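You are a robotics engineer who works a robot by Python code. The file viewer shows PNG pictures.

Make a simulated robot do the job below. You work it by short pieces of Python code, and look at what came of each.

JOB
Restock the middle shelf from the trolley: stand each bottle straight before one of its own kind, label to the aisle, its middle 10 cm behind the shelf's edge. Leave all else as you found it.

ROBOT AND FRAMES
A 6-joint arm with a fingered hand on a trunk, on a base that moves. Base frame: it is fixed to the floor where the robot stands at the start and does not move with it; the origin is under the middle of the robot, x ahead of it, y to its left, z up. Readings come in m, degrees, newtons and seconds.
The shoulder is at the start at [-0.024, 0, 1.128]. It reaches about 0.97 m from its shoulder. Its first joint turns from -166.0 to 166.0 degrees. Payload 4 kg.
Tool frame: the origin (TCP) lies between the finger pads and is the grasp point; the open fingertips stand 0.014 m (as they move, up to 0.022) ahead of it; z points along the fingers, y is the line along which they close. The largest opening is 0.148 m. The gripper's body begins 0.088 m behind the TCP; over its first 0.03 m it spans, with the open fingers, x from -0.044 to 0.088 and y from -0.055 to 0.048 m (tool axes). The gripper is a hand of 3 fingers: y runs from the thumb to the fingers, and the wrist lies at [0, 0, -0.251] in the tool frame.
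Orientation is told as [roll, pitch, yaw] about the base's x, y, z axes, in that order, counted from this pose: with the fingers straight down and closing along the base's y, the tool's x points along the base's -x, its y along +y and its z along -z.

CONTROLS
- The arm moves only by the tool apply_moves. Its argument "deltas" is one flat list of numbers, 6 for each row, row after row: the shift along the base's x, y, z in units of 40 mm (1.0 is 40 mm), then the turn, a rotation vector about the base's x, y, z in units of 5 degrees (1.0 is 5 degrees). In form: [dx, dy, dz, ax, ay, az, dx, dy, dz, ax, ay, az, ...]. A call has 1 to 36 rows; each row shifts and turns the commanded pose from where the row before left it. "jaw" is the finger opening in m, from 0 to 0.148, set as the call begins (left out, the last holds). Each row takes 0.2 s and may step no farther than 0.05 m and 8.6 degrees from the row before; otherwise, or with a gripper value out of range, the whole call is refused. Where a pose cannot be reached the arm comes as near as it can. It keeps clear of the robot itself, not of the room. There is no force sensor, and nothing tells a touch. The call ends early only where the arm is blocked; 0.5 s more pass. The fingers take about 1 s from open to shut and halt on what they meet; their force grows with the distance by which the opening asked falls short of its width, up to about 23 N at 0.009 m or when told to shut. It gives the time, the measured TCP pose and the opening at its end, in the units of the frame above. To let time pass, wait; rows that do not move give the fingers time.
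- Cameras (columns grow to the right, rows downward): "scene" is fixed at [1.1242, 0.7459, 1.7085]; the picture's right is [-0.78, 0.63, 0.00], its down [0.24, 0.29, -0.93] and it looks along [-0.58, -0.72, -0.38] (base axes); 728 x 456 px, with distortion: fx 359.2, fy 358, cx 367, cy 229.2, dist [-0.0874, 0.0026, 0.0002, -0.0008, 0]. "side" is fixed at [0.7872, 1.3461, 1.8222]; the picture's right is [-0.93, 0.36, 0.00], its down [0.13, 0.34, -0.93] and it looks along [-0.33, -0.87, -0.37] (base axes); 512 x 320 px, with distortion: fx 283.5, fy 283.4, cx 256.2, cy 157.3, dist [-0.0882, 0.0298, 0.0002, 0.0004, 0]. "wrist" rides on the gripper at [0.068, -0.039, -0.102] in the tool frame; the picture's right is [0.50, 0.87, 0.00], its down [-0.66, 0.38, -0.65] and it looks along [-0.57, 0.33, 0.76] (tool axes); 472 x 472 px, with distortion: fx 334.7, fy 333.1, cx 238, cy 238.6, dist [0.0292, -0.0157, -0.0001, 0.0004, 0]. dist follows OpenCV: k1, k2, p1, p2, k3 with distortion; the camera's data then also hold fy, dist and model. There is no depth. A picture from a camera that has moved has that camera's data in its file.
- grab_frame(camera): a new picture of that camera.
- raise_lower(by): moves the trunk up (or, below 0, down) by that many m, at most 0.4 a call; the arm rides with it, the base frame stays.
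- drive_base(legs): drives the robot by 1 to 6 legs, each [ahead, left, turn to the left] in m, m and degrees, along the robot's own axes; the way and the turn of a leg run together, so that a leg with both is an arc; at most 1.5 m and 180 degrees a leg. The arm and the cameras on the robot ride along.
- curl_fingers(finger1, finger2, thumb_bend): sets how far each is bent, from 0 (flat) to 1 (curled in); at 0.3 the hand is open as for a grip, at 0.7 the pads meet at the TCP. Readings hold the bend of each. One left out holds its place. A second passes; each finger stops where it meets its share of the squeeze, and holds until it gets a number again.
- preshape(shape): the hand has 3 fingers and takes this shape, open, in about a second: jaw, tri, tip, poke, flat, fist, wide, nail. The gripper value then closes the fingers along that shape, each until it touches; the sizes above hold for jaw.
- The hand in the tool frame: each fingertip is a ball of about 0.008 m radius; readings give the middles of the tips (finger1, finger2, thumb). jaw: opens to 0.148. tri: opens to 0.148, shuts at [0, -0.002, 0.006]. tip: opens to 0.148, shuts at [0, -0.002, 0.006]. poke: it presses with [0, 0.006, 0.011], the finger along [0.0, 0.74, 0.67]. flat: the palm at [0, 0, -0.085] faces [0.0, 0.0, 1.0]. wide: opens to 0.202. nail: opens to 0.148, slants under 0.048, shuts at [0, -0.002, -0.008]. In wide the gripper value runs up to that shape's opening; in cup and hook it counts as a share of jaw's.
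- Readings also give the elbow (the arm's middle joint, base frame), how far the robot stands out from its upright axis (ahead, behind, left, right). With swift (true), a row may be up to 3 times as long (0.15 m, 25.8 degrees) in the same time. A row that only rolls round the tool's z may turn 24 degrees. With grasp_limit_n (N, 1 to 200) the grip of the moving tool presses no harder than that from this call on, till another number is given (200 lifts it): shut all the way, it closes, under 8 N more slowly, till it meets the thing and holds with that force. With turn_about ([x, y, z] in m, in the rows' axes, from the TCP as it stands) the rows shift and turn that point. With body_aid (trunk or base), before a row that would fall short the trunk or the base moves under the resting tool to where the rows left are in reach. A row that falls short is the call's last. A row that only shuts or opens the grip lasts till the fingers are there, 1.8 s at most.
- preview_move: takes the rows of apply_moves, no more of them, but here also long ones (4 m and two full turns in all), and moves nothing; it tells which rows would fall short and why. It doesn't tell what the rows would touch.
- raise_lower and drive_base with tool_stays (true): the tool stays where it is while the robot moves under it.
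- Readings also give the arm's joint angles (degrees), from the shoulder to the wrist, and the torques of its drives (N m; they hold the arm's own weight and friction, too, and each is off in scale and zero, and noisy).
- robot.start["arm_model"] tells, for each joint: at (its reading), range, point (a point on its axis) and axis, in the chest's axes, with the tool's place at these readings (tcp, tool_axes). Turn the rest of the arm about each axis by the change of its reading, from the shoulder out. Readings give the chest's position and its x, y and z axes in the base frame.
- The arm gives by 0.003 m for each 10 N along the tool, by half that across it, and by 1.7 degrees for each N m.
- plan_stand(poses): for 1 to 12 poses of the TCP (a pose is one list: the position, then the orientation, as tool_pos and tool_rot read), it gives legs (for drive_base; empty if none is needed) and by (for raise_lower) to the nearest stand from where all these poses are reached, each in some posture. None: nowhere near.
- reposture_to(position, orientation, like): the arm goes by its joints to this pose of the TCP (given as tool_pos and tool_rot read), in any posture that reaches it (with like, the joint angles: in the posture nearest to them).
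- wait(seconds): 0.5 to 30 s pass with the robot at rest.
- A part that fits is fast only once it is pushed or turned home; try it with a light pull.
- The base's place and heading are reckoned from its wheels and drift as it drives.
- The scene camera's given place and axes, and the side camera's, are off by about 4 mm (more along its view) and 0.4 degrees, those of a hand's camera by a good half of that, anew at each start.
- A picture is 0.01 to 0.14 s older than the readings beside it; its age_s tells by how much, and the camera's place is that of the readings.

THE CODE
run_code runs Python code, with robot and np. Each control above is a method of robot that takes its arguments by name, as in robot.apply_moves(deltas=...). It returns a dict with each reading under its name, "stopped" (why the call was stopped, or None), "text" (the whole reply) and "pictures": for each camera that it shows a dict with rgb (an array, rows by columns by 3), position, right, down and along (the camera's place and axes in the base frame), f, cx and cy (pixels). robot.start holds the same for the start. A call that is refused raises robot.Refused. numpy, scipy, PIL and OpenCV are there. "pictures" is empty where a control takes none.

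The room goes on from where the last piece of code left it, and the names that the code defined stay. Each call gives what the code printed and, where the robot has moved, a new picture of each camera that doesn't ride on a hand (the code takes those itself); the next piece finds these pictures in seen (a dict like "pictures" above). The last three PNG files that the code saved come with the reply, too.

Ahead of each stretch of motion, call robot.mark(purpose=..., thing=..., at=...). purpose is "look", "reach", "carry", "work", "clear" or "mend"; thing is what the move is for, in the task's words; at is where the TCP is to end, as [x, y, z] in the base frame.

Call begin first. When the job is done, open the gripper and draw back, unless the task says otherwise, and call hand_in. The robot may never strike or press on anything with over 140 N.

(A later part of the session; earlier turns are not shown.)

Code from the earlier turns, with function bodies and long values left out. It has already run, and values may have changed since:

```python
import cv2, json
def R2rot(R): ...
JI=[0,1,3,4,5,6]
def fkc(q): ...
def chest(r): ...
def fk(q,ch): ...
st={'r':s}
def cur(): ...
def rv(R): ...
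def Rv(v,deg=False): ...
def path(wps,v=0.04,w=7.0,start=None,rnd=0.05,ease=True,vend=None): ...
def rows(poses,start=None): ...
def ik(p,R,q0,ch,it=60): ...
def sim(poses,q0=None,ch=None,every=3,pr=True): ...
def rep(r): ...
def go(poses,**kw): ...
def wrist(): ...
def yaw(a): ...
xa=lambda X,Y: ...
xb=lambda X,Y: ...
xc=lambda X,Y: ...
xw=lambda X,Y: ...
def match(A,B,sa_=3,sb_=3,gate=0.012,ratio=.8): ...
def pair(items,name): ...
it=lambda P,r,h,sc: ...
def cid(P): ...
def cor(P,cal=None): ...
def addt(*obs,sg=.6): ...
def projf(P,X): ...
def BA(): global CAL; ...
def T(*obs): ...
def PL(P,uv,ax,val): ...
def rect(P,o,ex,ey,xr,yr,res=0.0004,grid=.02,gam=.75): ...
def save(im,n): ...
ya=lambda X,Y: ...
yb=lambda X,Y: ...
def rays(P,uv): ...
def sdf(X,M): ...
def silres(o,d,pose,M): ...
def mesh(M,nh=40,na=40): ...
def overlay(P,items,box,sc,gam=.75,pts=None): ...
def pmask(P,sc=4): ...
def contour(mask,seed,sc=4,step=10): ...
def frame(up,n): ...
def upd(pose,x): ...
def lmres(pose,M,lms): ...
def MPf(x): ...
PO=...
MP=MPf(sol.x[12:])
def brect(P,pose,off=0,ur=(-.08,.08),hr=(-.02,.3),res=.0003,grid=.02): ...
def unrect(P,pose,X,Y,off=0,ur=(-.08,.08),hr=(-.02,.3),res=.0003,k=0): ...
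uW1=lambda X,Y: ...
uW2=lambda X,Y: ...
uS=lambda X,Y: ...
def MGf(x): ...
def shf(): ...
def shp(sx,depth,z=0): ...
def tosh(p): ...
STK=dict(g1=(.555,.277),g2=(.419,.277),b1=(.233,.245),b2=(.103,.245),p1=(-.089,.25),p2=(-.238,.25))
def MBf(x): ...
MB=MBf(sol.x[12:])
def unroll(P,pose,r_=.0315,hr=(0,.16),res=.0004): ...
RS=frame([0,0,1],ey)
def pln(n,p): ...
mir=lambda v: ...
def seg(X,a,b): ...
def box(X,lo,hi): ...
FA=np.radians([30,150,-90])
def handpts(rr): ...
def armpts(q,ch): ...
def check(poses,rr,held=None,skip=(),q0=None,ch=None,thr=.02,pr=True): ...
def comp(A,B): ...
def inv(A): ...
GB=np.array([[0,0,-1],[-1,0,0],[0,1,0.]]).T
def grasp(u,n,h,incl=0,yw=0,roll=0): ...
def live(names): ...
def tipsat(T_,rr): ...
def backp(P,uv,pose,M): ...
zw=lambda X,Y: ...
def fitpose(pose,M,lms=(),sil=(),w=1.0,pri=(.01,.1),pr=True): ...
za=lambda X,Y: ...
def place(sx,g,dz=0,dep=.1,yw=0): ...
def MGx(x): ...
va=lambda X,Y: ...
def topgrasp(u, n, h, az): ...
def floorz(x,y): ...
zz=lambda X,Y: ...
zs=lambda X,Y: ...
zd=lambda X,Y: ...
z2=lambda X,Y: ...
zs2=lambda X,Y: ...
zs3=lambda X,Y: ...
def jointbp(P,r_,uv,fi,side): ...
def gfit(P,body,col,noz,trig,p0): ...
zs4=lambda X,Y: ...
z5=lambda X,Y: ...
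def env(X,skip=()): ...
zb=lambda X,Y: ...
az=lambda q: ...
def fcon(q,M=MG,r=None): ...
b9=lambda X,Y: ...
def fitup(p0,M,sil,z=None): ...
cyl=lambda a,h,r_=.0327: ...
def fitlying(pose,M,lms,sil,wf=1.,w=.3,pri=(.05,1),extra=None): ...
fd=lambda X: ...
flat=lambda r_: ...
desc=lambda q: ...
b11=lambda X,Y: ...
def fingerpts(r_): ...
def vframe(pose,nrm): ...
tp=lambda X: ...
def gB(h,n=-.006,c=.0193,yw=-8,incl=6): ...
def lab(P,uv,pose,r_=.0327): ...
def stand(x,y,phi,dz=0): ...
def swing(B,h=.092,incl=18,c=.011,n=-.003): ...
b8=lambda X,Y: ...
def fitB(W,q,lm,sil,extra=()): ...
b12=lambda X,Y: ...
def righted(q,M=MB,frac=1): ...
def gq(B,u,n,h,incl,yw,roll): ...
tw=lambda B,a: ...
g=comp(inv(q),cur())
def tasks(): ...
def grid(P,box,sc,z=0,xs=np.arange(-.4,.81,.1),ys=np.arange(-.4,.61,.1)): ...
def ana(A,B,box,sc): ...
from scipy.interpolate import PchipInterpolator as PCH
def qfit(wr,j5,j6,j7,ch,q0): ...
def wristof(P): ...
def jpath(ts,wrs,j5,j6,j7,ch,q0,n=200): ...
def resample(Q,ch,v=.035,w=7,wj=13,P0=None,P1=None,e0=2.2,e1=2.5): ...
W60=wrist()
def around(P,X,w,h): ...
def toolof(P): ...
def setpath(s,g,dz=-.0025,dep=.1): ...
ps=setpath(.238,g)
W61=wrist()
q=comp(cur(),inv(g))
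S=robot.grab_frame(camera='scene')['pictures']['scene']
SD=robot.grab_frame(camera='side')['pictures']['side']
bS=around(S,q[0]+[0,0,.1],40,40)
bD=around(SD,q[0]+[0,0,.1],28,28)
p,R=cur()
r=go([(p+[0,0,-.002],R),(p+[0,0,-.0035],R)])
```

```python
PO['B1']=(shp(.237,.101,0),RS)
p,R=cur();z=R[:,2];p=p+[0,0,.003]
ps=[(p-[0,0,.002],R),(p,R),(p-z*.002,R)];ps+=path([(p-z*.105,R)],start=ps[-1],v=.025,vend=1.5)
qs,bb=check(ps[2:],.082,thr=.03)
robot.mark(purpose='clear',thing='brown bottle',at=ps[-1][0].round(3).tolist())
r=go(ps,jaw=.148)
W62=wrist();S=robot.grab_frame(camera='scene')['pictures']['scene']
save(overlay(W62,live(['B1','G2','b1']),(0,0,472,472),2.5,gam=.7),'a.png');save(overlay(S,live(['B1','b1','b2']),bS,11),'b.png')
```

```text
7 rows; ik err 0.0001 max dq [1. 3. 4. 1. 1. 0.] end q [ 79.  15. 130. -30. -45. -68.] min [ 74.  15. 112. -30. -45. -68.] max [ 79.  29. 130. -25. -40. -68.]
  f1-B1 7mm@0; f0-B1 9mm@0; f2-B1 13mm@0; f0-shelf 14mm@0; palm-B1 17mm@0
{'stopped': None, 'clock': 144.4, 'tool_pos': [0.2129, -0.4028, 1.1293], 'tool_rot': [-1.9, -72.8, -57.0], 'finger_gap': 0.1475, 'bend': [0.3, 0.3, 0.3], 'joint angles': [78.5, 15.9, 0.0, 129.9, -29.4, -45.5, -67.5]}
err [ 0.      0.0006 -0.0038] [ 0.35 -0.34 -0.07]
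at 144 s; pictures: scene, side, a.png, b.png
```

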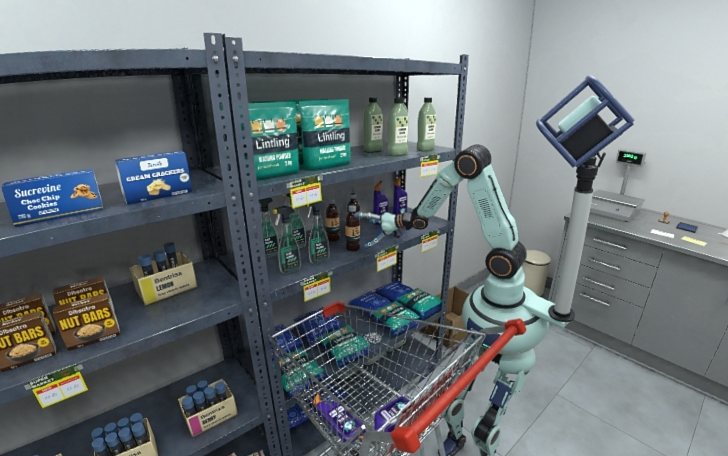

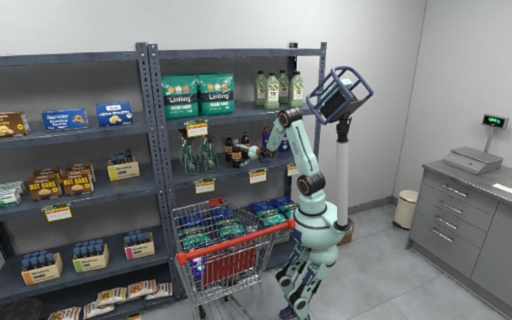

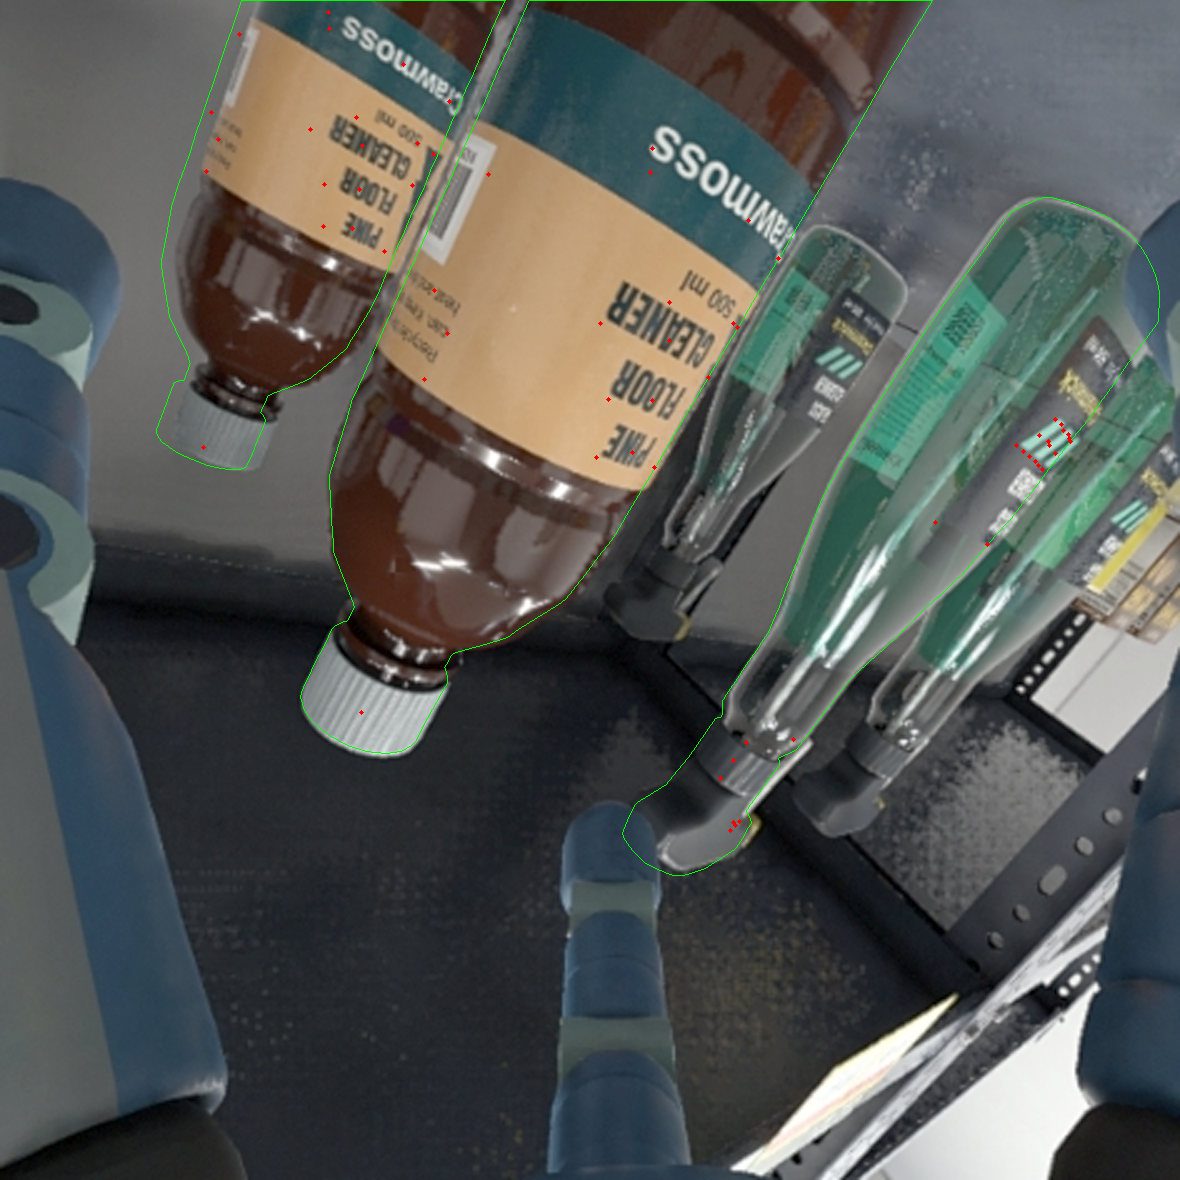

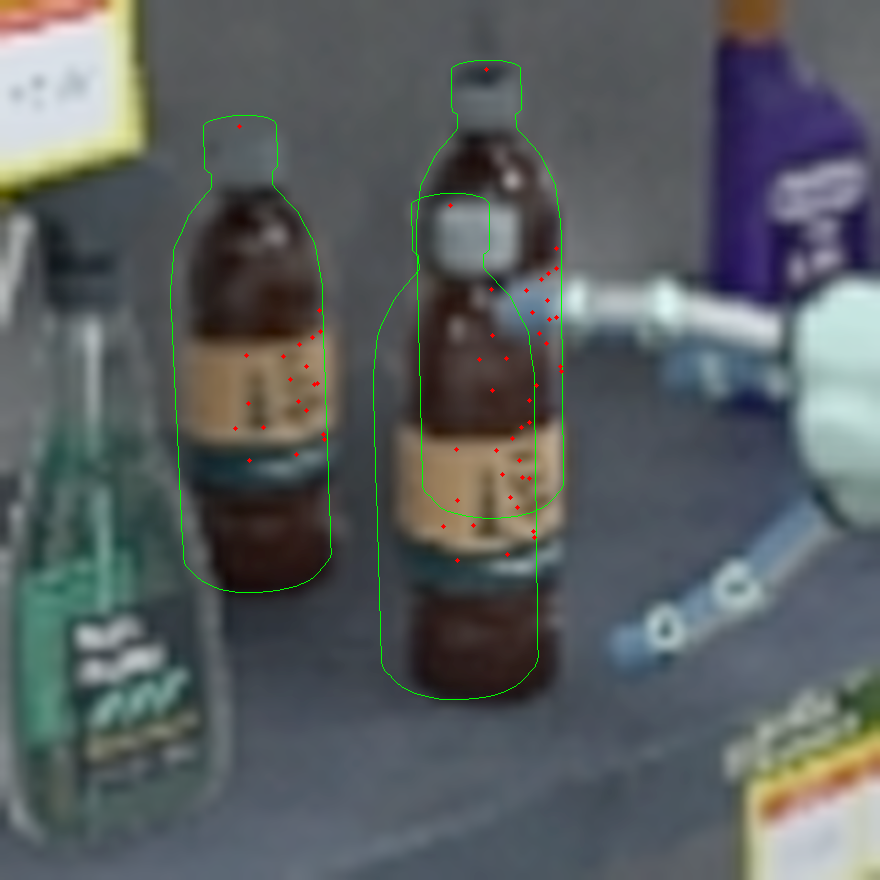

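```python
PO['B1']=(shp(.233,.098,0),RS)
ch=chest(st['r']);qa,_=ik(*cur(),np.array(st['r']['joint angles']),ch)
Tg=gq(PO['B2'],0,0,.188,98,0,-90);pre=(Tg[0]-Tg[1][:,2]*.11+[0,-.012,0],Tg[1]);print(Tg[0],R2rot(Tg[1]))
qb,e=ik(*pre,np.array([0,30,0,90,0,40,-85.]),ch);print(qa.round(0),qb.round(0),e)
def jlin(ts,qs,n=200):return PCH(ts,np.array(qs,float))(np.linspace(0,1,n))
qm=qa*.55+qb*.45;qm[1]-=10;qm[3]+=3;qm[4]=-14
Q=jlin([0,.45,1],[qa,qm,qb]);ps,qo=resample(Q,ch,v=.045,w=8,P0=cur(),P1=pre,e0=1.6)
for x,q_ in zip(ps,qo):print(x[0].round(3),q_[JI].round(0))
qs,bb=check(ps,.082,thr=.05);check(path([Tg],start=pre,v=.02),.042,q0=qs[-1],thr=.03)
print(robot.preview_move(deltas=rows(ps+path([Tg],start=pre,v=.02)))['text'])
```

```text
[0.4668 0.1805 0.7455] [-1.7165 -2.3052 -4.1723]
[ 79.  16.   0. 130. -29. -45. -67.] [ -2.  31.   0. 116.  -6.  24. -78.] 3.043731921808712e-08
[ 0.237 -0.393  1.125] [ 75.  15. 130. -28. -42. -68.]
[ 0.274 -0.374  1.117] [ 70.  14. 129. -25. -38. -69.]
[ 0.309 -0.352  1.106] [ 64.  13. 129. -22. -33. -69.]
[ 0.342 -0.327  1.094] [ 59.  13. 128. -20. -29. -70.]
[ 0.372 -0.3    1.081] [ 55.  13. 128. -18. -25. -71.]
[ 0.4   -0.27   1.068] [ 50.  13. 127. -16. -21. -71.]
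[ 0.424 -0.238  1.056] [ 45.  13. 127. -15. -17. -72.]
[ 0.446 -0.203  1.044] [ 40.  13. 126. -14. -13. -73.]
[ 0.464 -0.167  1.03 ] [ 36.  13. 125. -12.  -9. -73.]
[ 0.479 -0.131  1.014] [ 32.  14. 125. -11.  -5. -74.]
[ 0.491 -0.094  0.996] [ 27.  15. 124. -10.  -1. -74.]
[ 0.498 -0.056  0.977] [ 23.  17. 123.  -9.   2. -75.]
[ 0.502 -0.018  0.957] [ 19.  18. 122.  -8.   6. -75.]
[0.502 0.019 0.938] [ 15.  20. 121.  -8.  10. -76.]
[0.499 0.057 0.918] [ 11.  22. 120.  -7.  13. -77.]
[0.492 0.094 0.898] [  7.  25. 118.  -6.  17. -77.]
[0.481 0.13  0.878] [  3.  27. 117.  -6.  20. -78.]
[0.469 0.158 0.863] [ -1.  30. 116.  -6.  23. -78.]
[0.463 0.172 0.855] [ -2.  31. 116.  -6.  24. -78.]
19 rows; ik err 0.0001 max dq [5. 3. 1. 3. 5. 1.] end q [ -2.  31. 116.  -6.  24. -78.] min [ -2.  13. 116. -28. -42. -78.] max [ 75.  31. 130.  -6.  24. -68.]
  f2-B1 8mm@1; f0-rear 11mm@18; f1-rear 38mm@18; f0-shelf 39mm@0; palm-rear 47mm@18
7 rows; ik err 0.0001 max dq [0. 3. 1. 1. 2. 1.] end q [ -3.  46. 111. -10.  14. -72.] min [ -3.  32. 111. -10.  14. -78.] max [ -2.  46. 115.  -6.  23. -72.]
  f0-rear 1mm@6; palm-rear 12mm@6; f0-B2 15mm@4; f1-B2 15mm@4; f1-rear 16mm@6; f2-B2 17mm@6
every row is in reach
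fingertips at the last pose, as now bent (base frame): [[0.399, 0.226, 0.735], [0.541, 0.216, 0.74], [0.461, 0.099, 0.741]]
at 144 s; pictures: scene, side
```

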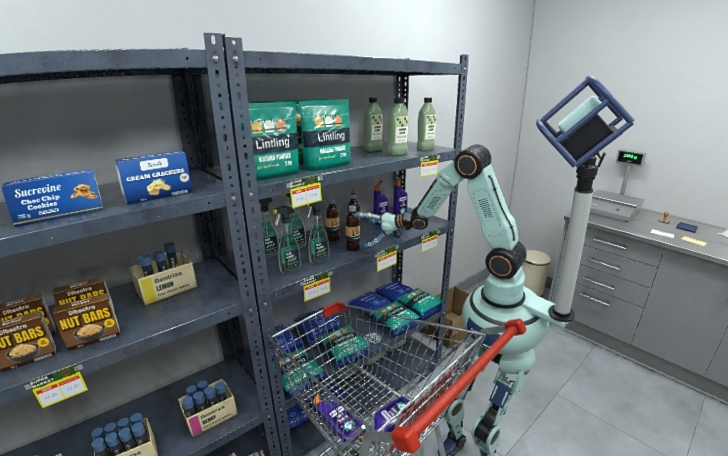

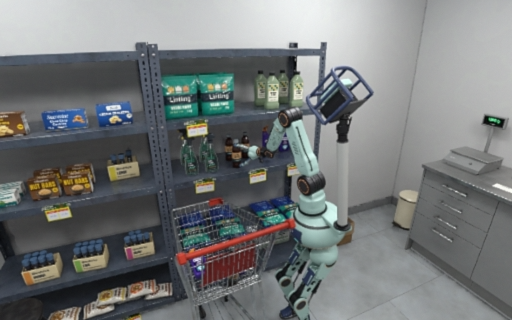

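```python
print(GB, RS, MB, MP)
print(STK)
print(PO)
S1=robot.grab_frame(camera='scene')['pictures']['scene'];S2=robot.grab_frame(camera='side')['pictures']['side'];W=wrist()
from PIL import Image
Image.fromarray(cv2.resize(S1['rgb'],None,fx=2,fy=2,interpolation=cv2.INTER_CUBIC)).save('a.png')
Image.fromarray(cv2.resize(S2['rgb'],None,fx=2.5,fy=2.5,interpolation=cv2.INTER_CUBIC)).save('b.png')
Image.fromarray(cv2.resize(W['rgb'],None,fx=2,fy=2,interpolation=cv2.INTER_CUBIC)).save('c.png')
```

```text
[[ 0. -1.  0.]
 [ 0.  0.  1.]
 [-1.  0.  0.]] [[-0.9994  0.035   0.    ]
 [-0.035  -0.9994  0.    ]
 [ 0.     -0.      1.    ]] {'h': [0, 0.006, 0.132, 0.15, 0.165, 0.175, 0.178, np.float64(0.18634816425343695), np.float64(0.18734816425343695), np.float64(0.20534816425343694)], 'c': [0, 0, 0, 0, 0, 0, 0, 0, 0, 0], 'a': [0.028, 0.0327, 0.0327, 0.0305, 0.0235, 0.015, 0.013, 0.013, 0.0155, 0.0155], 'b': [0.028, 0.0327, 0.0327, 0.0305, 0.0235, 0.015, 0.013, 0.013, 0.0155, 0.0155], 'e': [2, 2, 2, 2, 2, 2, 2, 2, 2, 2], 'L': {'top': [0, 0, np.float64(0.20534816425343694)], 'tip': [np.float64(-0.01967935125707198), np.float64(-0.026115381178546476), 0.113], 'tl': [np.float64(-0.02410896891369106), np.float64(-0.02209179978903209), 0.0795], 'tr': [np.float64(-0.014334736500002832), np.float64(-0.02939056531398276), 0.0795], 'C': [np.float64(-0.020132130243149027), np.float64(-0.025767951642939806), 0.0645], 's': [np.float64(0.020578776787329684), np.float64(-0.025412672939642948), 0.0635], 'pine': [np.float64(-0.00455096040139414), np.float64(-0.03238176584784935), 0.1105], 'floor': [np.float64(-0.0017113857691442634), np.float64(-0.03265518578647456), 0.0995], 'clean': [np.float64(0.0022810366914328972), np.float64(-0.03262034444349625), 0.0883], 'craw': [np.float64(0.0), np.float64(-0.0327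), 0.064], 'tree': [np.float64(-0.01967935125707198), np.float64(-0.026115381178546476), 0.091], 'bcT': [np.float64(0.03259749552762471), np.float64(-0.0025871384436258306), np.float64(0.1021099863156818)], 'bcB': [np.float64(0.032571387815228156), np.float64(-0.0028973601415783067), np.float64(0.07991650925823687)], 'R': [np.float64(0.031094841653030357), np.float64(-0.010119329156271593), np.float64(0.11687471106886971)], 'heat': [np.float64(0.031034498427340233), np.float64(-0.010302907714010476), np.float64(0.1072815626940545)], 's2': [np.float64(0.01936535159020128), np.float64(-0.02634906369850528), np.float64(0.06673819426086897)], 'cR': [np.float64(0.015624591966717977), np.float64(-0.028725635343253453), np.float64(0.09180295351391853)], 'fR': [np.float64(0.007720150207178075), np.float64(-0.031775608267641524), np.float64(0.10289748331531834)], 'pE': [np.float64(0.0037932409411892028), np.float64(-0.032479244498018825), np.float64(0.11385950676651964)], 'ml': [np.float64(0.006450152202476217), np.float64(-0.03205753478614491), np.float64(0.08264151335662133)]}} {'h': array([0.    , 0.004 , 0.127 , 0.139 , 0.155 , 0.171 , 0.1952, 0.2112, 0.2315]), 'c': array([ 0.    ,  0.    ,  0.    , -0.0027, -0.0144, -0.0231, -0.0259, -0.0259,  0.0026]), 'a': array([0.0404, 0.0434, 0.0434, 0.0401, 0.027 , 0.0183, 0.0135, 0.0135, 0.003 ]), 'b': [np.float64(0.019592195730317646), np.float64(0.022592195730317646), np.float64(0.022592195730317646), np.float64(0.021592195730317645), np.float64(0.023940056466793355), np.float64(0.017472581790585626), np.float64(0.013479419193677122), np.float64(0.013479419193677122), 0.003], 'e': [np.float64(3.179381300175816), np.float64(3.179381300175816), np.float64(3.179381300175816), np.float64(3.179381300175816), 2.7, 2.2, 2, 2, 2], 'L': {'logo':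 [0, np.float64(-0.022592195730317646), np.float64(0.03955900130058503)], 'name': [0, np.float64(-0.022592195730317646), np.float64(0.11056007545145521)], 'tip': [np.float64(0.002568366484018693), 0, np.float64(0.231513088875099)]}}
{'g1': (0.5545, 0.282), 'g2': (0.413, 0.28), 'b1': (0.235, 0.248), 'b2': (0.103, 0.245), 'p1': (-0.089, 0.25), 'p2': (-0.238, 0.25)}
{'P1': (array([0.3822, 0.0738, 0.5898]), array([[-0.0144,  0.0107,  0.9998],
       [-0.9998,  0.0099, -0.0145],
       [-0.01  , -0.9999,  0.0106]])), 'P2': (array([0.6238, 0.062 , 0.5944]), array([[-0.9984,  0.0429,  0.038 ],
       [-0.0417, -0.0897, -0.9951],
       [-0.0393, -0.995 ,  0.0913]])), 'G1': (array([ 0.5577, -0.4581,  1.009 ]), array([[-0.9994,  0.035 ,  0.    ],
       [-0.035 , -0.9994,  0.    ],
       [ 0.    , -0.    ,  1.    ]])), 'G2': (array([ 0.4181, -0.459 ,  1.009 ]), array([[-0.9994, -0.0348,  0.    ],
       [ 0.0348, -0.9994,  0.    ],
       [ 0.    ,  0.    ,  1.    ]])), 'B1': (array([ 0.2363, -0.4674,  1.009 ]), array([[-0.9994,  0.035 ,  0.    ],
       [-0.035 , -0.9994,  0.    ],
       [ 0.    , -0.    ,  1.    ]])), 'B2': (array([0.472 , 0.1483, 0.5604]), array([[-0.9965, -0.0785, -0.0273],
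       [ 0.0727, -0.9825,  0.1712],
       [-0.0402,  0.1686,  0.9849]])), 'g1': (array([ 0.564, -0.64 ,  1.008]), array([[-0.9994,  0.035 ,  0.    ],
       [-0.035 , -0.9994,  0.    ],
       [ 0.    , -0.    ,  1.    ]])), 'g2': (array([ 0.4225, -0.643 ,  1.009 ]), array([[-0.9994,  0.035 ,  0.    ],
       [-0.035 , -0.9994,  0.    ],
       [ 0.    , -0.    ,  1.    ]])), 'b1': (array([ 0.2437, -0.6171,  1.008 ]), array([[-0.9994,  0.035 ,  0.    ],
       [-0.035 , -0.9994,  0.    ],
       [ 0.    , -0.    ,  1.    ]])), 'b2': (array([ 0.1115, -0.6188,  1.008 ]), array([[-0.9994,  0.035 ,  0.    ],
       [-0.035 , -0.9994,  0.    ],
       [ 0.    , -0.    ,  1.    ]])), 'p1': (array([-0.0802, -0.6305,  1.008 ]), array([[-0.9994,  0.035 ,  0.    ],
       [-0.035 , -0.9994,  0.    ],
       [ 0.    , -0.    ,  1.    ]])), 'p2': (array([-0.2291, -0.6357,  1.008 ]), array([[-0.9994,  0.035 ,  0.    ],
       [-0.035 , -0.9994,  0.    ],
       [ 0.    , -0.    ,  1.    ]]))}
at 144 s; pictures: a.png, b.png, c.png
```

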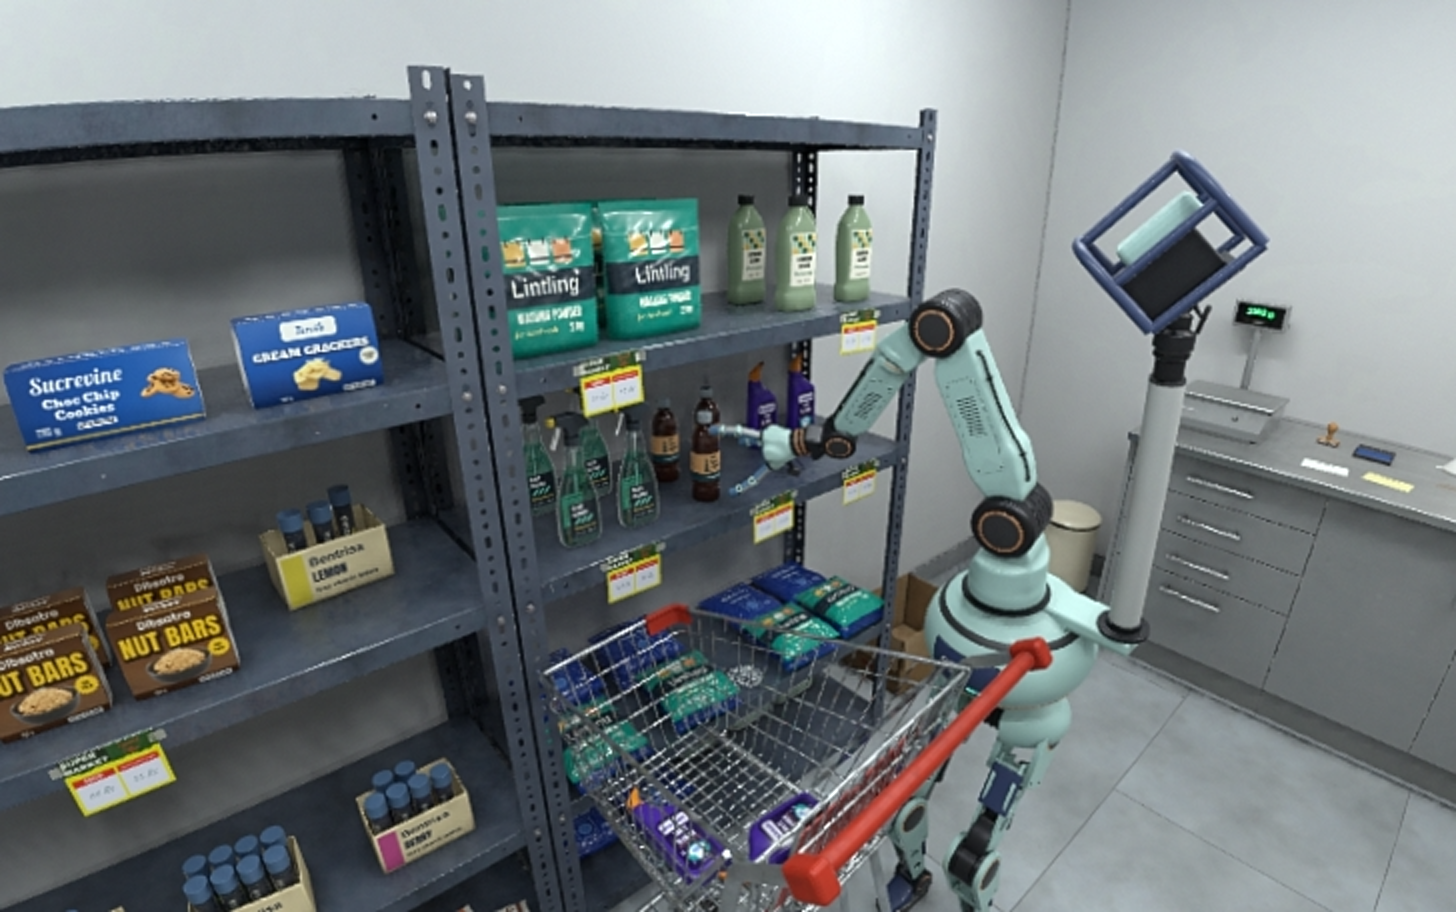

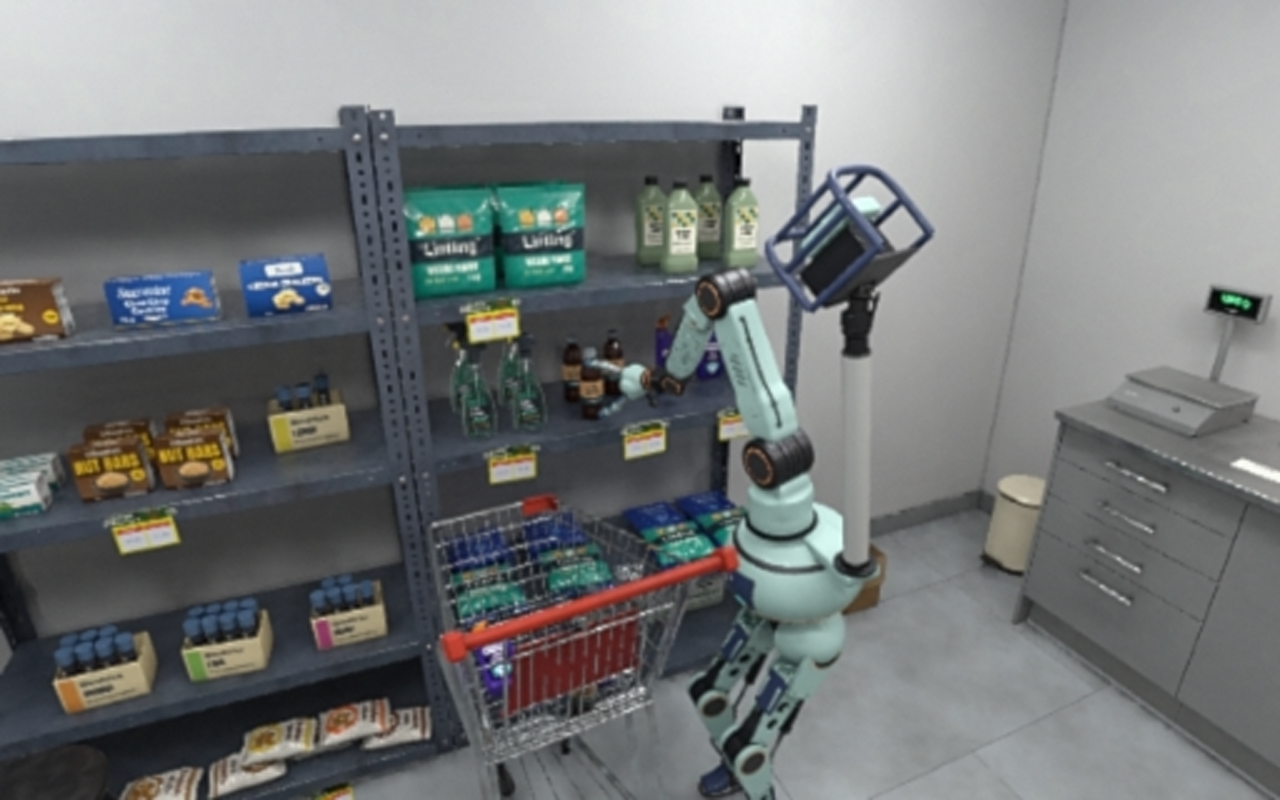

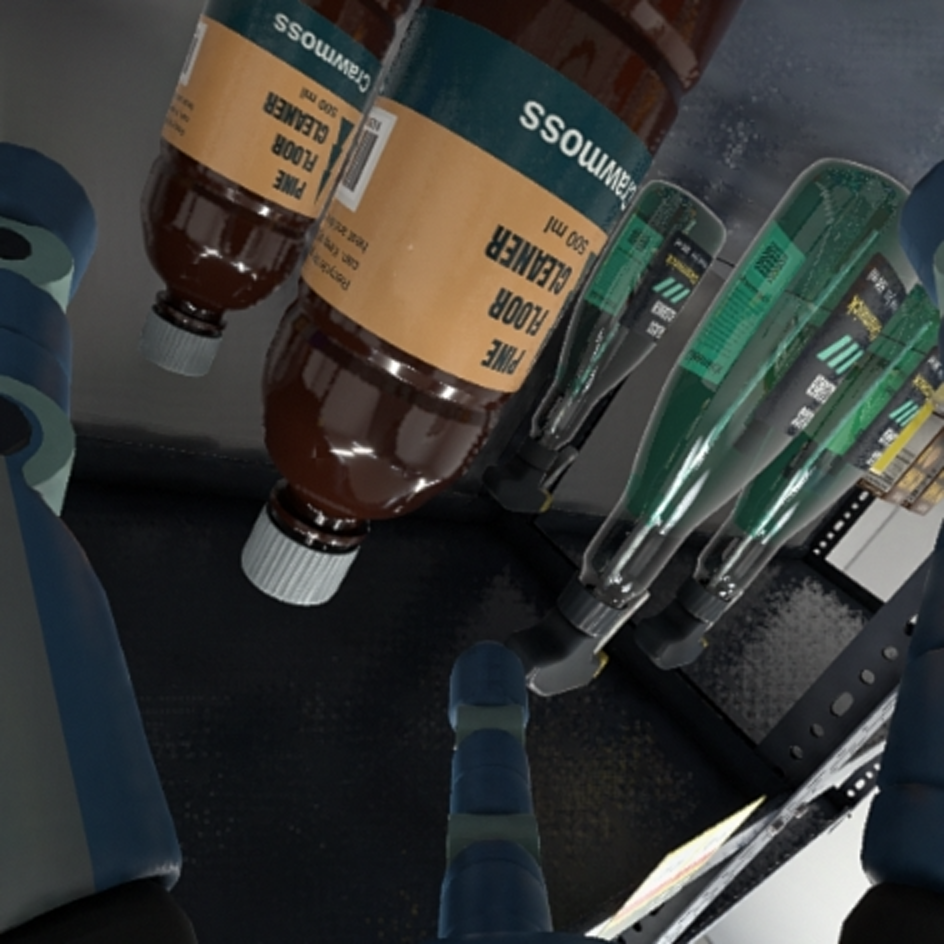

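```python
qs=sim(ps,every=1)
print(pre, Tg)
print(st['r']['fingertips'], st['r']['bend'])
```

```text
0 [ 0.237 -0.393  1.125] [ 75.  15. 130. -28. -42. -68.] dq 3 err 0.0000 elb [0.09 0.03 1.47] wr [ 0.11 -0.19  1.21]
1 [ 0.274 -0.374  1.117] [ 70.  14. 129. -25. -38. -69.] dq 5 err 0.0000 elb [0.1  0.04 1.47] wr [ 0.14 -0.18  1.21]
2 [ 0.309 -0.352  1.106] [ 64.  13. 129. -22. -33. -69.] dq 5 err 0.0000 elb [0.1  0.05 1.47] wr [ 0.18 -0.17  1.21]
3 [ 0.342 -0.327  1.094] [ 59.  13. 128. -20. -29. -70.] dq 5 err 0.0000 elb [0.11 0.06 1.47] wr [ 0.2  -0.15  1.21]
4 [ 0.372 -0.3    1.081] [ 55.  13. 128. -18. -25. -71.] dq 5 err 0.0000 elb [0.12 0.06 1.47] wr [ 0.23 -0.14  1.21]
5 [ 0.4   -0.27   1.068] [ 50.  13. 127. -16. -21. -71.] dq 5 err 0.0000 elb [0.13 0.07 1.47] wr [ 0.26 -0.12  1.21]
6 [ 0.424 -0.238  1.056] [ 45.  13. 127. -15. -17. -72.] dq 5 err 0.0000 elb [0.13 0.08 1.47] wr [ 0.28 -0.1   1.21]
7 [ 0.446 -0.203  1.044] [ 40.  13. 126. -14. -13. -73.] dq 5 err 0.0000 elb [0.14 0.08 1.47] wr [ 0.3  -0.08  1.21]
8 [ 0.464 -0.167  1.03 ] [ 36.  13. 125. -12.  -9. -73.] dq 5 err 0.0000 elb [0.15 0.09 1.47] wr [ 0.33 -0.06  1.21]
9 [ 0.479 -0.131  1.014] [ 32.  14. 125. -11.  -5. -74.] dq 4 err 0.0000 elb [0.16 0.09 1.47] wr [ 0.35 -0.04  1.21]
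10 [ 0.491 -0.094  0.996] [ 27.  15. 124. -10.  -1. -74.] dq 4 err 0.0000 elb [0.17 0.1  1.46] wr [ 0.36 -0.02  1.2 ]
11 [ 0.498 -0.056  0.977] [ 23.  17. 123.  -9.   2. -75.] dq 4 err 0.0000 elb [0.18 0.1  1.46] wr [0.38 0.01 1.19]
12 [ 0.502 -0.018  0.957] [ 19.  18. 122.  -8.   6. -75.] dq 4 err 0.0000 elb [0.19 0.11 1.45] wr [0.4  0.03 1.18]
13 [0.502 0.019 0.938] [ 15.  20. 121.  -8.  10. -76.] dq 4 err 0.0000 elb [0.21 0.12 1.44] wr [0.41 0.06 1.17]
14 [0.499 0.057 0.918] [ 11.  22. 120.  -7.  13. -76.] dq 4 err 0.0000 elb [0.22 0.13 1.43] wr [0.43 0.08 1.16]
15 [0.492 0.094 0.898] [  7.  25. 118.  -6.  17. -77.] dq 4 err 0.0000 elb [0.24 0.14 1.42] wr [0.44 0.11 1.14]
16 [0.481 0.13  0.878] [  3.  27. 117.  -6.  20. -78.] dq 4 err 0.0000 elb [0.25 0.15 1.41] wr [0.45 0.14 1.13]
17 [0.469 0.158 0.863] [ -1.  30. 116.  -6.  23. -78.] dq 3 err 0.0000 elb [0.26 0.16 1.4 ] wr [0.45 0.17 1.11]
18 [0.463 0.172 0.855] [ -2.  31. 116.  -6.  24. -78.] dq 2 err 0.0000 elb [0.27 0.17 1.4 ] wr [0.45 0.18 1.11]
(array([0.4627, 0.1721, 0.8554]), array([[-0.9965,  0.0739,  0.0379],
       [ 0.0727,  0.9968, -0.0328],
       [-0.0402, -0.0299, -0.9987]])) (array([0.4668, 0.1805, 0.7455]), array([[-0.9965,  0.0739,  0.0379],
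       [ 0.0727,  0.9968, -0.0328],
       [-0.0402, -0.0299, -0.9987]]))
[[0.071, 0.0412, 0.0055], [-0.0714, 0.0406, 0.0058], [0.0011, -0.0817, 0.0057]] [0.3, 0.3, 0.3]
at 144 s; pictures: none, as the robot has not moved
```

```python
print(FA, np.degrees(FA))
for r_ in(.082,.05,.042,.035,.022):print(r_,np.array(fingerpts(r_)).round(3).tolist())
ch=chest(st['r']);q0=np.array(st['r']['joint angles'],float)
for incl in(98,102,106):
  for roll in (-90,-60,-120):
    Tg=gq(PO['B2'],0,0,.188,incl,0,roll);pre=(Tg[0]-Tg[1][:,2]*.11,Tg[1])
    qp,e=ik(*pre,qs[-1],ch)
    print(incl,roll);_=check(path([Tg],start=pre),.04,q0=qp,ch=ch,thr=.03)
```

```text
[ 0.5236  2.618  -1.5708] [ 30. 150. -90.]
0.082 [[0.032, -0.085], [0.04, -0.077], [0.048, -0.069], [0.057, -0.062], [0.065, -0.054], [0.073, -0.046], [0.076, -0.035], [0.078, -0.025], [0.081, -0.014], [0.082, -0.003], [0.082, 0.007]]
0.05 [[0.032, -0.085], [0.038, -0.077], [0.045, -0.069], [0.051, -0.062], [0.058, -0.054], [0.064, -0.046], [0.062, -0.035], [0.059, -0.025], [0.057, -0.014], [0.053, -0.003], [0.05, 0.007]]
0.042 [[0.032, -0.085], [0.038, -0.077], [0.044, -0.069], [0.05, -0.062], [0.055, -0.054], [0.061, -0.046], [0.058, -0.035], [0.054, -0.025], [0.051, -0.014], [0.046, -0.003], [0.042, 0.007]]
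0.035 [[0.032, -0.085], [0.037, -0.077], [0.043, -0.069], [0.048, -0.062], [0.053, -0.054], [0.059, -0.046], [0.054, -0.035], [0.05, -0.025], [0.045, -0.014], [0.04, -0.003], [0.035, 0.007]]
0.022 [[0.032, -0.085], [0.036, -0.077], [0.04, -0.069], [0.045, -0.062], [0.049, -0.054], [0.053, -0.046], [0.047, -0.035], [0.041, -0.025], [0.034, -0.014], [0.028, -0.003], [0.022, 0.007]]
98 -90
5 rows; ik err 0.0001 max dq [0. 4. 1. 1. 3. 1.] end q [ -3.  46. 111. -10.  14. -72.] min [ -4.  33. 111. -10.  14. -76.] max [ -3.  46. 115.  -6.  23. -72.]
  f0-rear 1mm@4; palm-rear 12mm@4; f2-B2 15mm@4; f1-B2 15mm@3; f0-B2 15mm@3; f1-rear 16mm@4
98 -60
5 rows; ik err 0.0001 max dq [0. 4. 1. 1. 3. 1.] end q [ -3.  46. 111. -10.  14. -42.] min [ -4.  33. 111. -10.  14. -46.] max [ -3.  46. 115.  -6.  23. -42.]
  f0-rear -16mm@4; palm-rear 12mm@4; f0-B2 15mm@3; f1-B2 16mm@3; f2-B2 16mm@4; cam-rear 26mm@4
98 -120
5 rows; ik err 0.0001 max dq [0. 4. 1. 1. 3. 1.] end q [  -3.   46.  111.  -10.   14. -102.] min [  -4.   33.  111.  -10.   14. -106.] max [  -3.   46.  115.   -6.   23. -102.]
  f1-rear -4mm@4; palm-rear 12mm@4; f1-B2 15mm@3; f0-B2 16mm@3; f2-B2 16mm@4; f0-rear 22mm@4
102 -90
5 rows; ik err 0.0001 max dq [0. 4. 1. 1. 3. 1.] end q [ -1.  46. 111.   9.  13. -93.] min [ -1.  32. 111.   5.  13. -93.] max [ -1.  46. 116.   9.  22. -90.]
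  f0-rear 3mm@4; f2-B2 12mm@4; f0-B2 15mm@3; f1-B2 15mm@3; f1-rear 16mm@4; palm-rear 19mm@4
102 -60
5 rows; ik err 0.0001 max dq [0. 4. 1. 1. 3. 1.] end q [ -1.  46. 111.   9.  13. -63.] min [ -1.  32. 111.   5.  13. -63.] max [ -1.  46. 116.   9.  22. -60.]
  f0-rear -12mm@4; f2-B2 13mm@4; f0-B2 14mm@3; f1-B2 16mm@3; palm-rear 19mm@4
102 -120
5 rows; ik err 0.0001 max dq [0. 4. 1. 1. 3. 1.] end q [  -1.   46.  111.    9.   13. -123.] min [  -1.   32.  111.    5.   13. -123.] max [  -1.   46.  116.    9.   22. -120.]
  f1-rear -1mm@4; f2-B2 13mm@4; f1-B2 14mm@3; f0-B2 16mm@3; palm-rear 19mm@4; f0-rear 21mm@4
106 -90
5 rows; ik err 0.0001 max dq [0. 4. 1. 3. 3. 3.] end q [   1.   46.  111.   27.   14. -113.] min [   1.   33.  111.   17.   14. -113.] max [   2.   46.  116.   27.   22. -104.]
  f0-rear 3mm@4; f2-B2 8mm@4; f0-B2 14mm@3; f1-B2 14mm@3; f1-rear 16mm@4; palm-rear 27mm@4
106 -60
5 rows; ik err 0.0001 max dq [0. 4. 1. 3. 3. 3.] end q [  1.  46. 111.  27.  14. -83.] min [  1.  33. 111.  17.  14. -83.] max [  2.  46. 116.  27.  22. -74.]
  f0-rear -8mm@4; f2-B2 10mm@4; f0-B2 13mm@3; f1-B2 16mm@3; palm-rear 27mm@4
106 -120
5 rows; ik err 0.0001 max dq [0. 4. 1. 3. 3. 3.] end q [   1.   46.  111.   27.   14. -143.] min [   1.   33.  111.   17.   14. -143.] max [   2.   46.  116.   27.   22. -134.]
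  f1-rear -0mm@4; f2-B2 10mm@4; f1-B2 13mm@3; f0-B2 16mm@3; f0-rear 21mm@4; palm-rear 27mm@4
at 144 s; pictures: none, as the robot has not moved
```

```python
ch=chest(st['r'])
qtop=np.array([-2,46,0,111,0,13,-95.])
for azl in(93,105,112):
    B=stand(.49,-.16,azl);yw=93-azl
    g=gq((np.zeros(3),np.eye(3)),-.014,-.028,.089,18,yw,0)
    Tw=comp(B,g)
    # top grip at the stand
    gt=gq((np.zeros(3),np.eye(3)),0,0,.188,100,0,-103);Tt=comp(B,gt)
    q1,e=ik(*Tt,qtop,ch);print('az',azl,'top',q1[JI].round(0),e.round(4))
    pp=path([gq(B,0,0,.2,75,yw,-50),gq(B,-.014,.028,.150,34,yw,0),Tw],start=Tt);q_=sim(pp,q1,ch,pr=False);print('  wrap',q_[-1][JI].round(0),np.array(q_)[:,JI].min(0).round(0),np.array(q_)[:,JI].max(0).round(0))
    for seed in([80,15,0,125,150,50,100],[80,15,0,125,-150,50,100],[80,15,0,125,150,50,-100],[80,15,0,125,-150,50,-100],[80,15,0,125,-20,-45,-70]):
        o=[]
        for P_ in(place(.107,g,.02,-.05),place(.107,g)):
            q2,e=ik(*P_,np.array(seed,float),ch);o.append((q2[JI].round(0).tolist(),round(e,4)))
        print('   ',o)
```

```text
az 93 top [  33.   54.   84.   12.   38. -148.] 0.0
  wrap [ 10.  88.  70. -99.  74.  76.] [   7.   48.   70.  -99.   20. -144.] [ 33.  88. 103.  11.  74.  77.]
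    [([71.0, 7.0, 147.0, 164.0, 50.0, 89.0], np.float64(0.2182)), ([77.0, 26.0, 121.0, 164.0, 40.0, 90.0], np.float64(0.1764))]
    [([71.0, 8.0, 143.0, -159.0, 45.0, 88.0], np.float64(0.0)), ([76.0, 27.0, 117.0, -164.0, 37.0, 88.0], np.float64(0.0047))]
    [([64.0, -0.0, 137.0, 164.0, 4.0, -172.0], np.float64(0.3891)), ([72.0, 22.0, 113.0, 164.0, 8.0, -172.0], np.float64(0.3917))]
    [([71.0, 8.0, 143.0, -159.0, 45.0, 88.0], np.float64(0.0)), ([76.0, 27.0, 117.0, -164.0, 37.0, 88.0], np.float64(0.0047))]
    [([71.0, 8.0, 143.0, 21.0, -45.0, -92.0], np.float64(0.0)), ([76.0, 27.0, 117.0, 15.0, -37.0, -92.0], np.float64(0.0))]
az 105 top [  32.   54.   82.    9.   41. -157.] 0.0
  wrap [ 10.  88.  70. -99.  74.  76.] [   7.   48.   70.  -99.   20. -154.] [ 32.  88. 103.   9.  74.  77.]
    [([58.0, 5.0, 147.0, 164.0, 65.0, 80.0], np.float64(0.4304)), ([71.0, 25.0, 127.0, 164.0, 47.0, 81.0], np.float64(0.3163))]
    [([64.0, 10.0, 139.0, -133.0, 47.0, 74.0], np.float64(0.0)), ([71.0, 28.0, 113.0, -137.0, 38.0, 71.0], np.float64(0.0))]
    [([63.0, 10.0, 139.0, 47.0, -47.0, -106.0], np.float64(0.0)), ([71.0, 28.0, 113.0, 43.0, -38.0, -109.0], np.float64(0.0))]
    [([64.0, 10.0, 139.0, -133.0, 47.0, 74.0], np.float64(0.0)), ([71.0, 28.0, 113.0, -137.0, 38.0, 71.0], np.float64(0.0))]
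    [([63.0, 10.0, 139.0, 47.0, -47.0, -106.0], np.float64(0.0)), ([71.0, 28.0, 113.0, 43.0, -38.0, -109.0], np.float64(0.0))]
az 112 top [  32.   55.   81.    7.   42. -162.] 0.0
  wrap [ 10.  88.  70. -99.  74.  76.] [   7.   48.   70.  -99.   20. -159.] [ 32.  88. 103.   7.  74.  77.]
    [([47.0, -1.0, 147.0, 164.0, 85.0, 79.0], np.float64(0.6196)), ([68.0, 25.0, 131.0, 164.0, 52.0, 79.0], np.float64(0.39))]
    [([60.0, 11.0, 136.0, -120.0, 49.0, 68.0], np.float64(0.0)), ([69.0, 29.0, 110.0, -123.0, 41.0, 62.0], np.float64(0.0))]
    [([60.0, 11.0, 136.0, 60.0, -49.0, -112.0], np.float64(0.0)), ([69.0, 29.0, 110.0, 57.0, -41.0, -118.0], np.float64(0.0))]
    [([60.0, 11.0, 136.0, -120.0, 49.0, 68.0], np.float64(0.0)), ([69.0, 29.0, 110.0, -123.0, 41.0, 62.0], np.float64(0.0))]
    [([60.0, 11.0, 136.0, 60.0, -49.0, -112.0], np.float64(0.0)), ([69.0, 29.0, 110.0, 57.0, -41.0, -118.0], np.float64(0.0))]
at 144 s; pictures: none, as the robot has not moved
```

```python
ch=chest(st['r']);q0=np.array(st['r']['joint angles'],float);p,R=cur()
Tg=gq(PO['B2'],0,0,.188,100,0,-103);pre=(Tg[0]-Tg[1][:,2]*.10,Tg[1])
qp,e=ik(*pre,qtop,ch);print(qp.round(0))
qa,e=ik(p+np.array([.012,.045,.004]),R,q0,ch);print(qa.round(0))
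qa[[4,5,6]]=q0[[4,5,6]]*.9+qp[[4,5,6]]*.1
qb=q0*.45+qp*.55;qb[1]=12;qb[3]=125
Q=jlin([0,.1,.55,1],[q0,qa,qb,qp]);ps,qo=resample(Q,ch,v=.042,w=7.5,P0=(p,R),P1=pre)
qs,_=check(ps,.06,thr=.04);_=sim(ps,every=2)
print(robot.preview_move(deltas=rows(ps))['text'])
```

```text
[ -2.  32.   0. 116.  -1.  23. -96.]
[ 75.  10.   0. 137. -24. -46. -71.]
21 rows; ik err 0.0001 max dq [5. 3. 4. 3. 6. 2.] end q [ -2.  32. 116.  -1.  23. -96.] min [ -2.  10. 116. -29. -43. -96.] max [ 78.  32. 137.  -1.  23. -68.]
  f1-rear 23mm@20; f0-rear 26mm@20; palm-rear 40mm@20
0 [ 0.211 -0.385  1.122] [ 78.  14. 132. -29. -43. -68.] dq 2 err 0.0000 elb [0.08 0.04 1.48] wr [ 0.09 -0.18  1.21]
2 [ 0.244 -0.335  1.085] [ 70.  10. 136. -24. -33. -73.] dq 6 err 0.0000 elb [0.09 0.06 1.48] wr [ 0.13 -0.15  1.21]
4 [ 0.316 -0.299  1.067] [ 60.  11. 133. -21. -25. -76.] dq 5 err 0.0000 elb [0.11 0.07 1.48] wr [ 0.19 -0.13  1.21]
6 [ 0.385 -0.254  1.057] [ 50.  11. 130. -18. -19. -78.] dq 5 err 0.0000 elb [0.12 0.08 1.48] wr [ 0.25 -0.11  1.21]
8 [ 0.444 -0.198  1.048] [ 40.  12. 127. -16. -13. -81.] dq 5 err 0.0000 elb [0.14 0.09 1.47] wr [ 0.3  -0.08  1.22]
10 [ 0.489 -0.131  1.033] [ 31.  12. 124. -13.  -6. -84.] dq 5 err 0.0000 elb [0.15 0.1  1.47] wr [ 0.35 -0.04  1.22]
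12 [ 0.514 -0.059  1.002] [ 23.  15. 122. -10.   1. -87.] dq 4 err 0.0000 elb [0.17 0.11 1.46] wr [0.38 0.01 1.21]
14 [0.52  0.011 0.96 ] [ 15.  19. 120.  -7.   7. -89.] dq 4 err 0.0000 elb [0.2  0.12 1.45] wr [0.41 0.05 1.18]
16 [0.51  0.079 0.915] [  8.  23. 118.  -5.  13. -92.] dq 3 err 0.0000 elb [0.23 0.13 1.43] wr [0.44 0.1  1.15]
18 [0.485 0.144 0.871] [  2.  29. 116.  -2.  19. -94.] dq 3 err 0.0000 elb [0.26 0.15 1.41] wr [0.45 0.15 1.12]
20 [0.463 0.18  0.845] [ -2.  32. 116.  -1.  23. -96.] dq 1 err 0.0000 elb [0.27 0.17 1.39] wr [0.45 0.18 1.1 ]
every row is in reach
fingertips at the last pose, as now bent (base frame): [[0.387, 0.21, 0.835], [0.527, 0.232, 0.841], [0.476, 0.099, 0.838]]
at 144 s; pictures: scene, side
```

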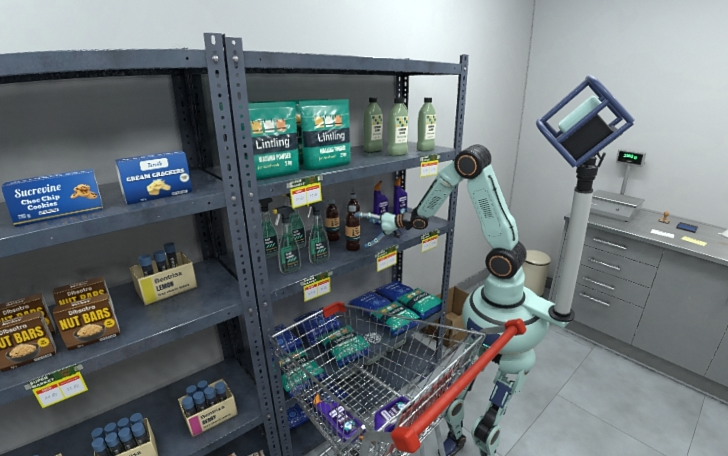

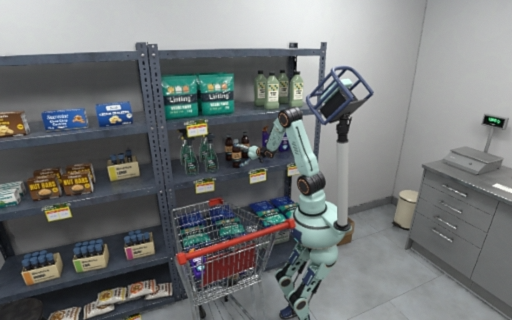

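```python
_,b=check(ps[:5],.082,thr=.04)
assert min([v[0] for v in b.values()]+[1])>.012
robot.mark(purpose='reach',thing='brown floor cleaner bottle',at=Tg[0].round(3).tolist())
go(ps,jaw=.064)
W=wrist();W_B2a=W;print(st['r']['fingertips'])
save(overlay(W,live(['B2','P1','P2']),(0,0,472,472),2.5),'a.png')
save(overlay(W,[],(0,0,472,472),2.5),'b.png')
```

```text
5 rows; ik err 0.0001 max dq [5. 3. 4. 3. 6. 2.] end q [ 60.  11. 133. -21. -25. -76.] min [ 60.  10. 132. -29. -43. -76.] max [ 78.  14. 137. -21. -25. -68.]
  f0-shelf 38mm@0
{'stopped': None, 'clock': 148.9, 'tool_pos': [0.4627, 0.1812, 0.8437], 'tool_rot': [-0.1, -2.5, 9.0], 'finger_gap': 0.0632, 'bend': [0.53, 0.53, 0.53], 'joint angles': [-2.3, 32.1, 0.0, 115.5, 0.0, 22.4, -96.6]}
err [-0.0001  0.0009 -0.0017] [ 0.17 -0.17  0.17]
[[0.036, 0.0201, 0.0062], [-0.0344, 0.0207, 0.0058], [0.0008, -0.0391, 0.0062]]
at 149 s; pictures: scene, side, a.png, b.png
```

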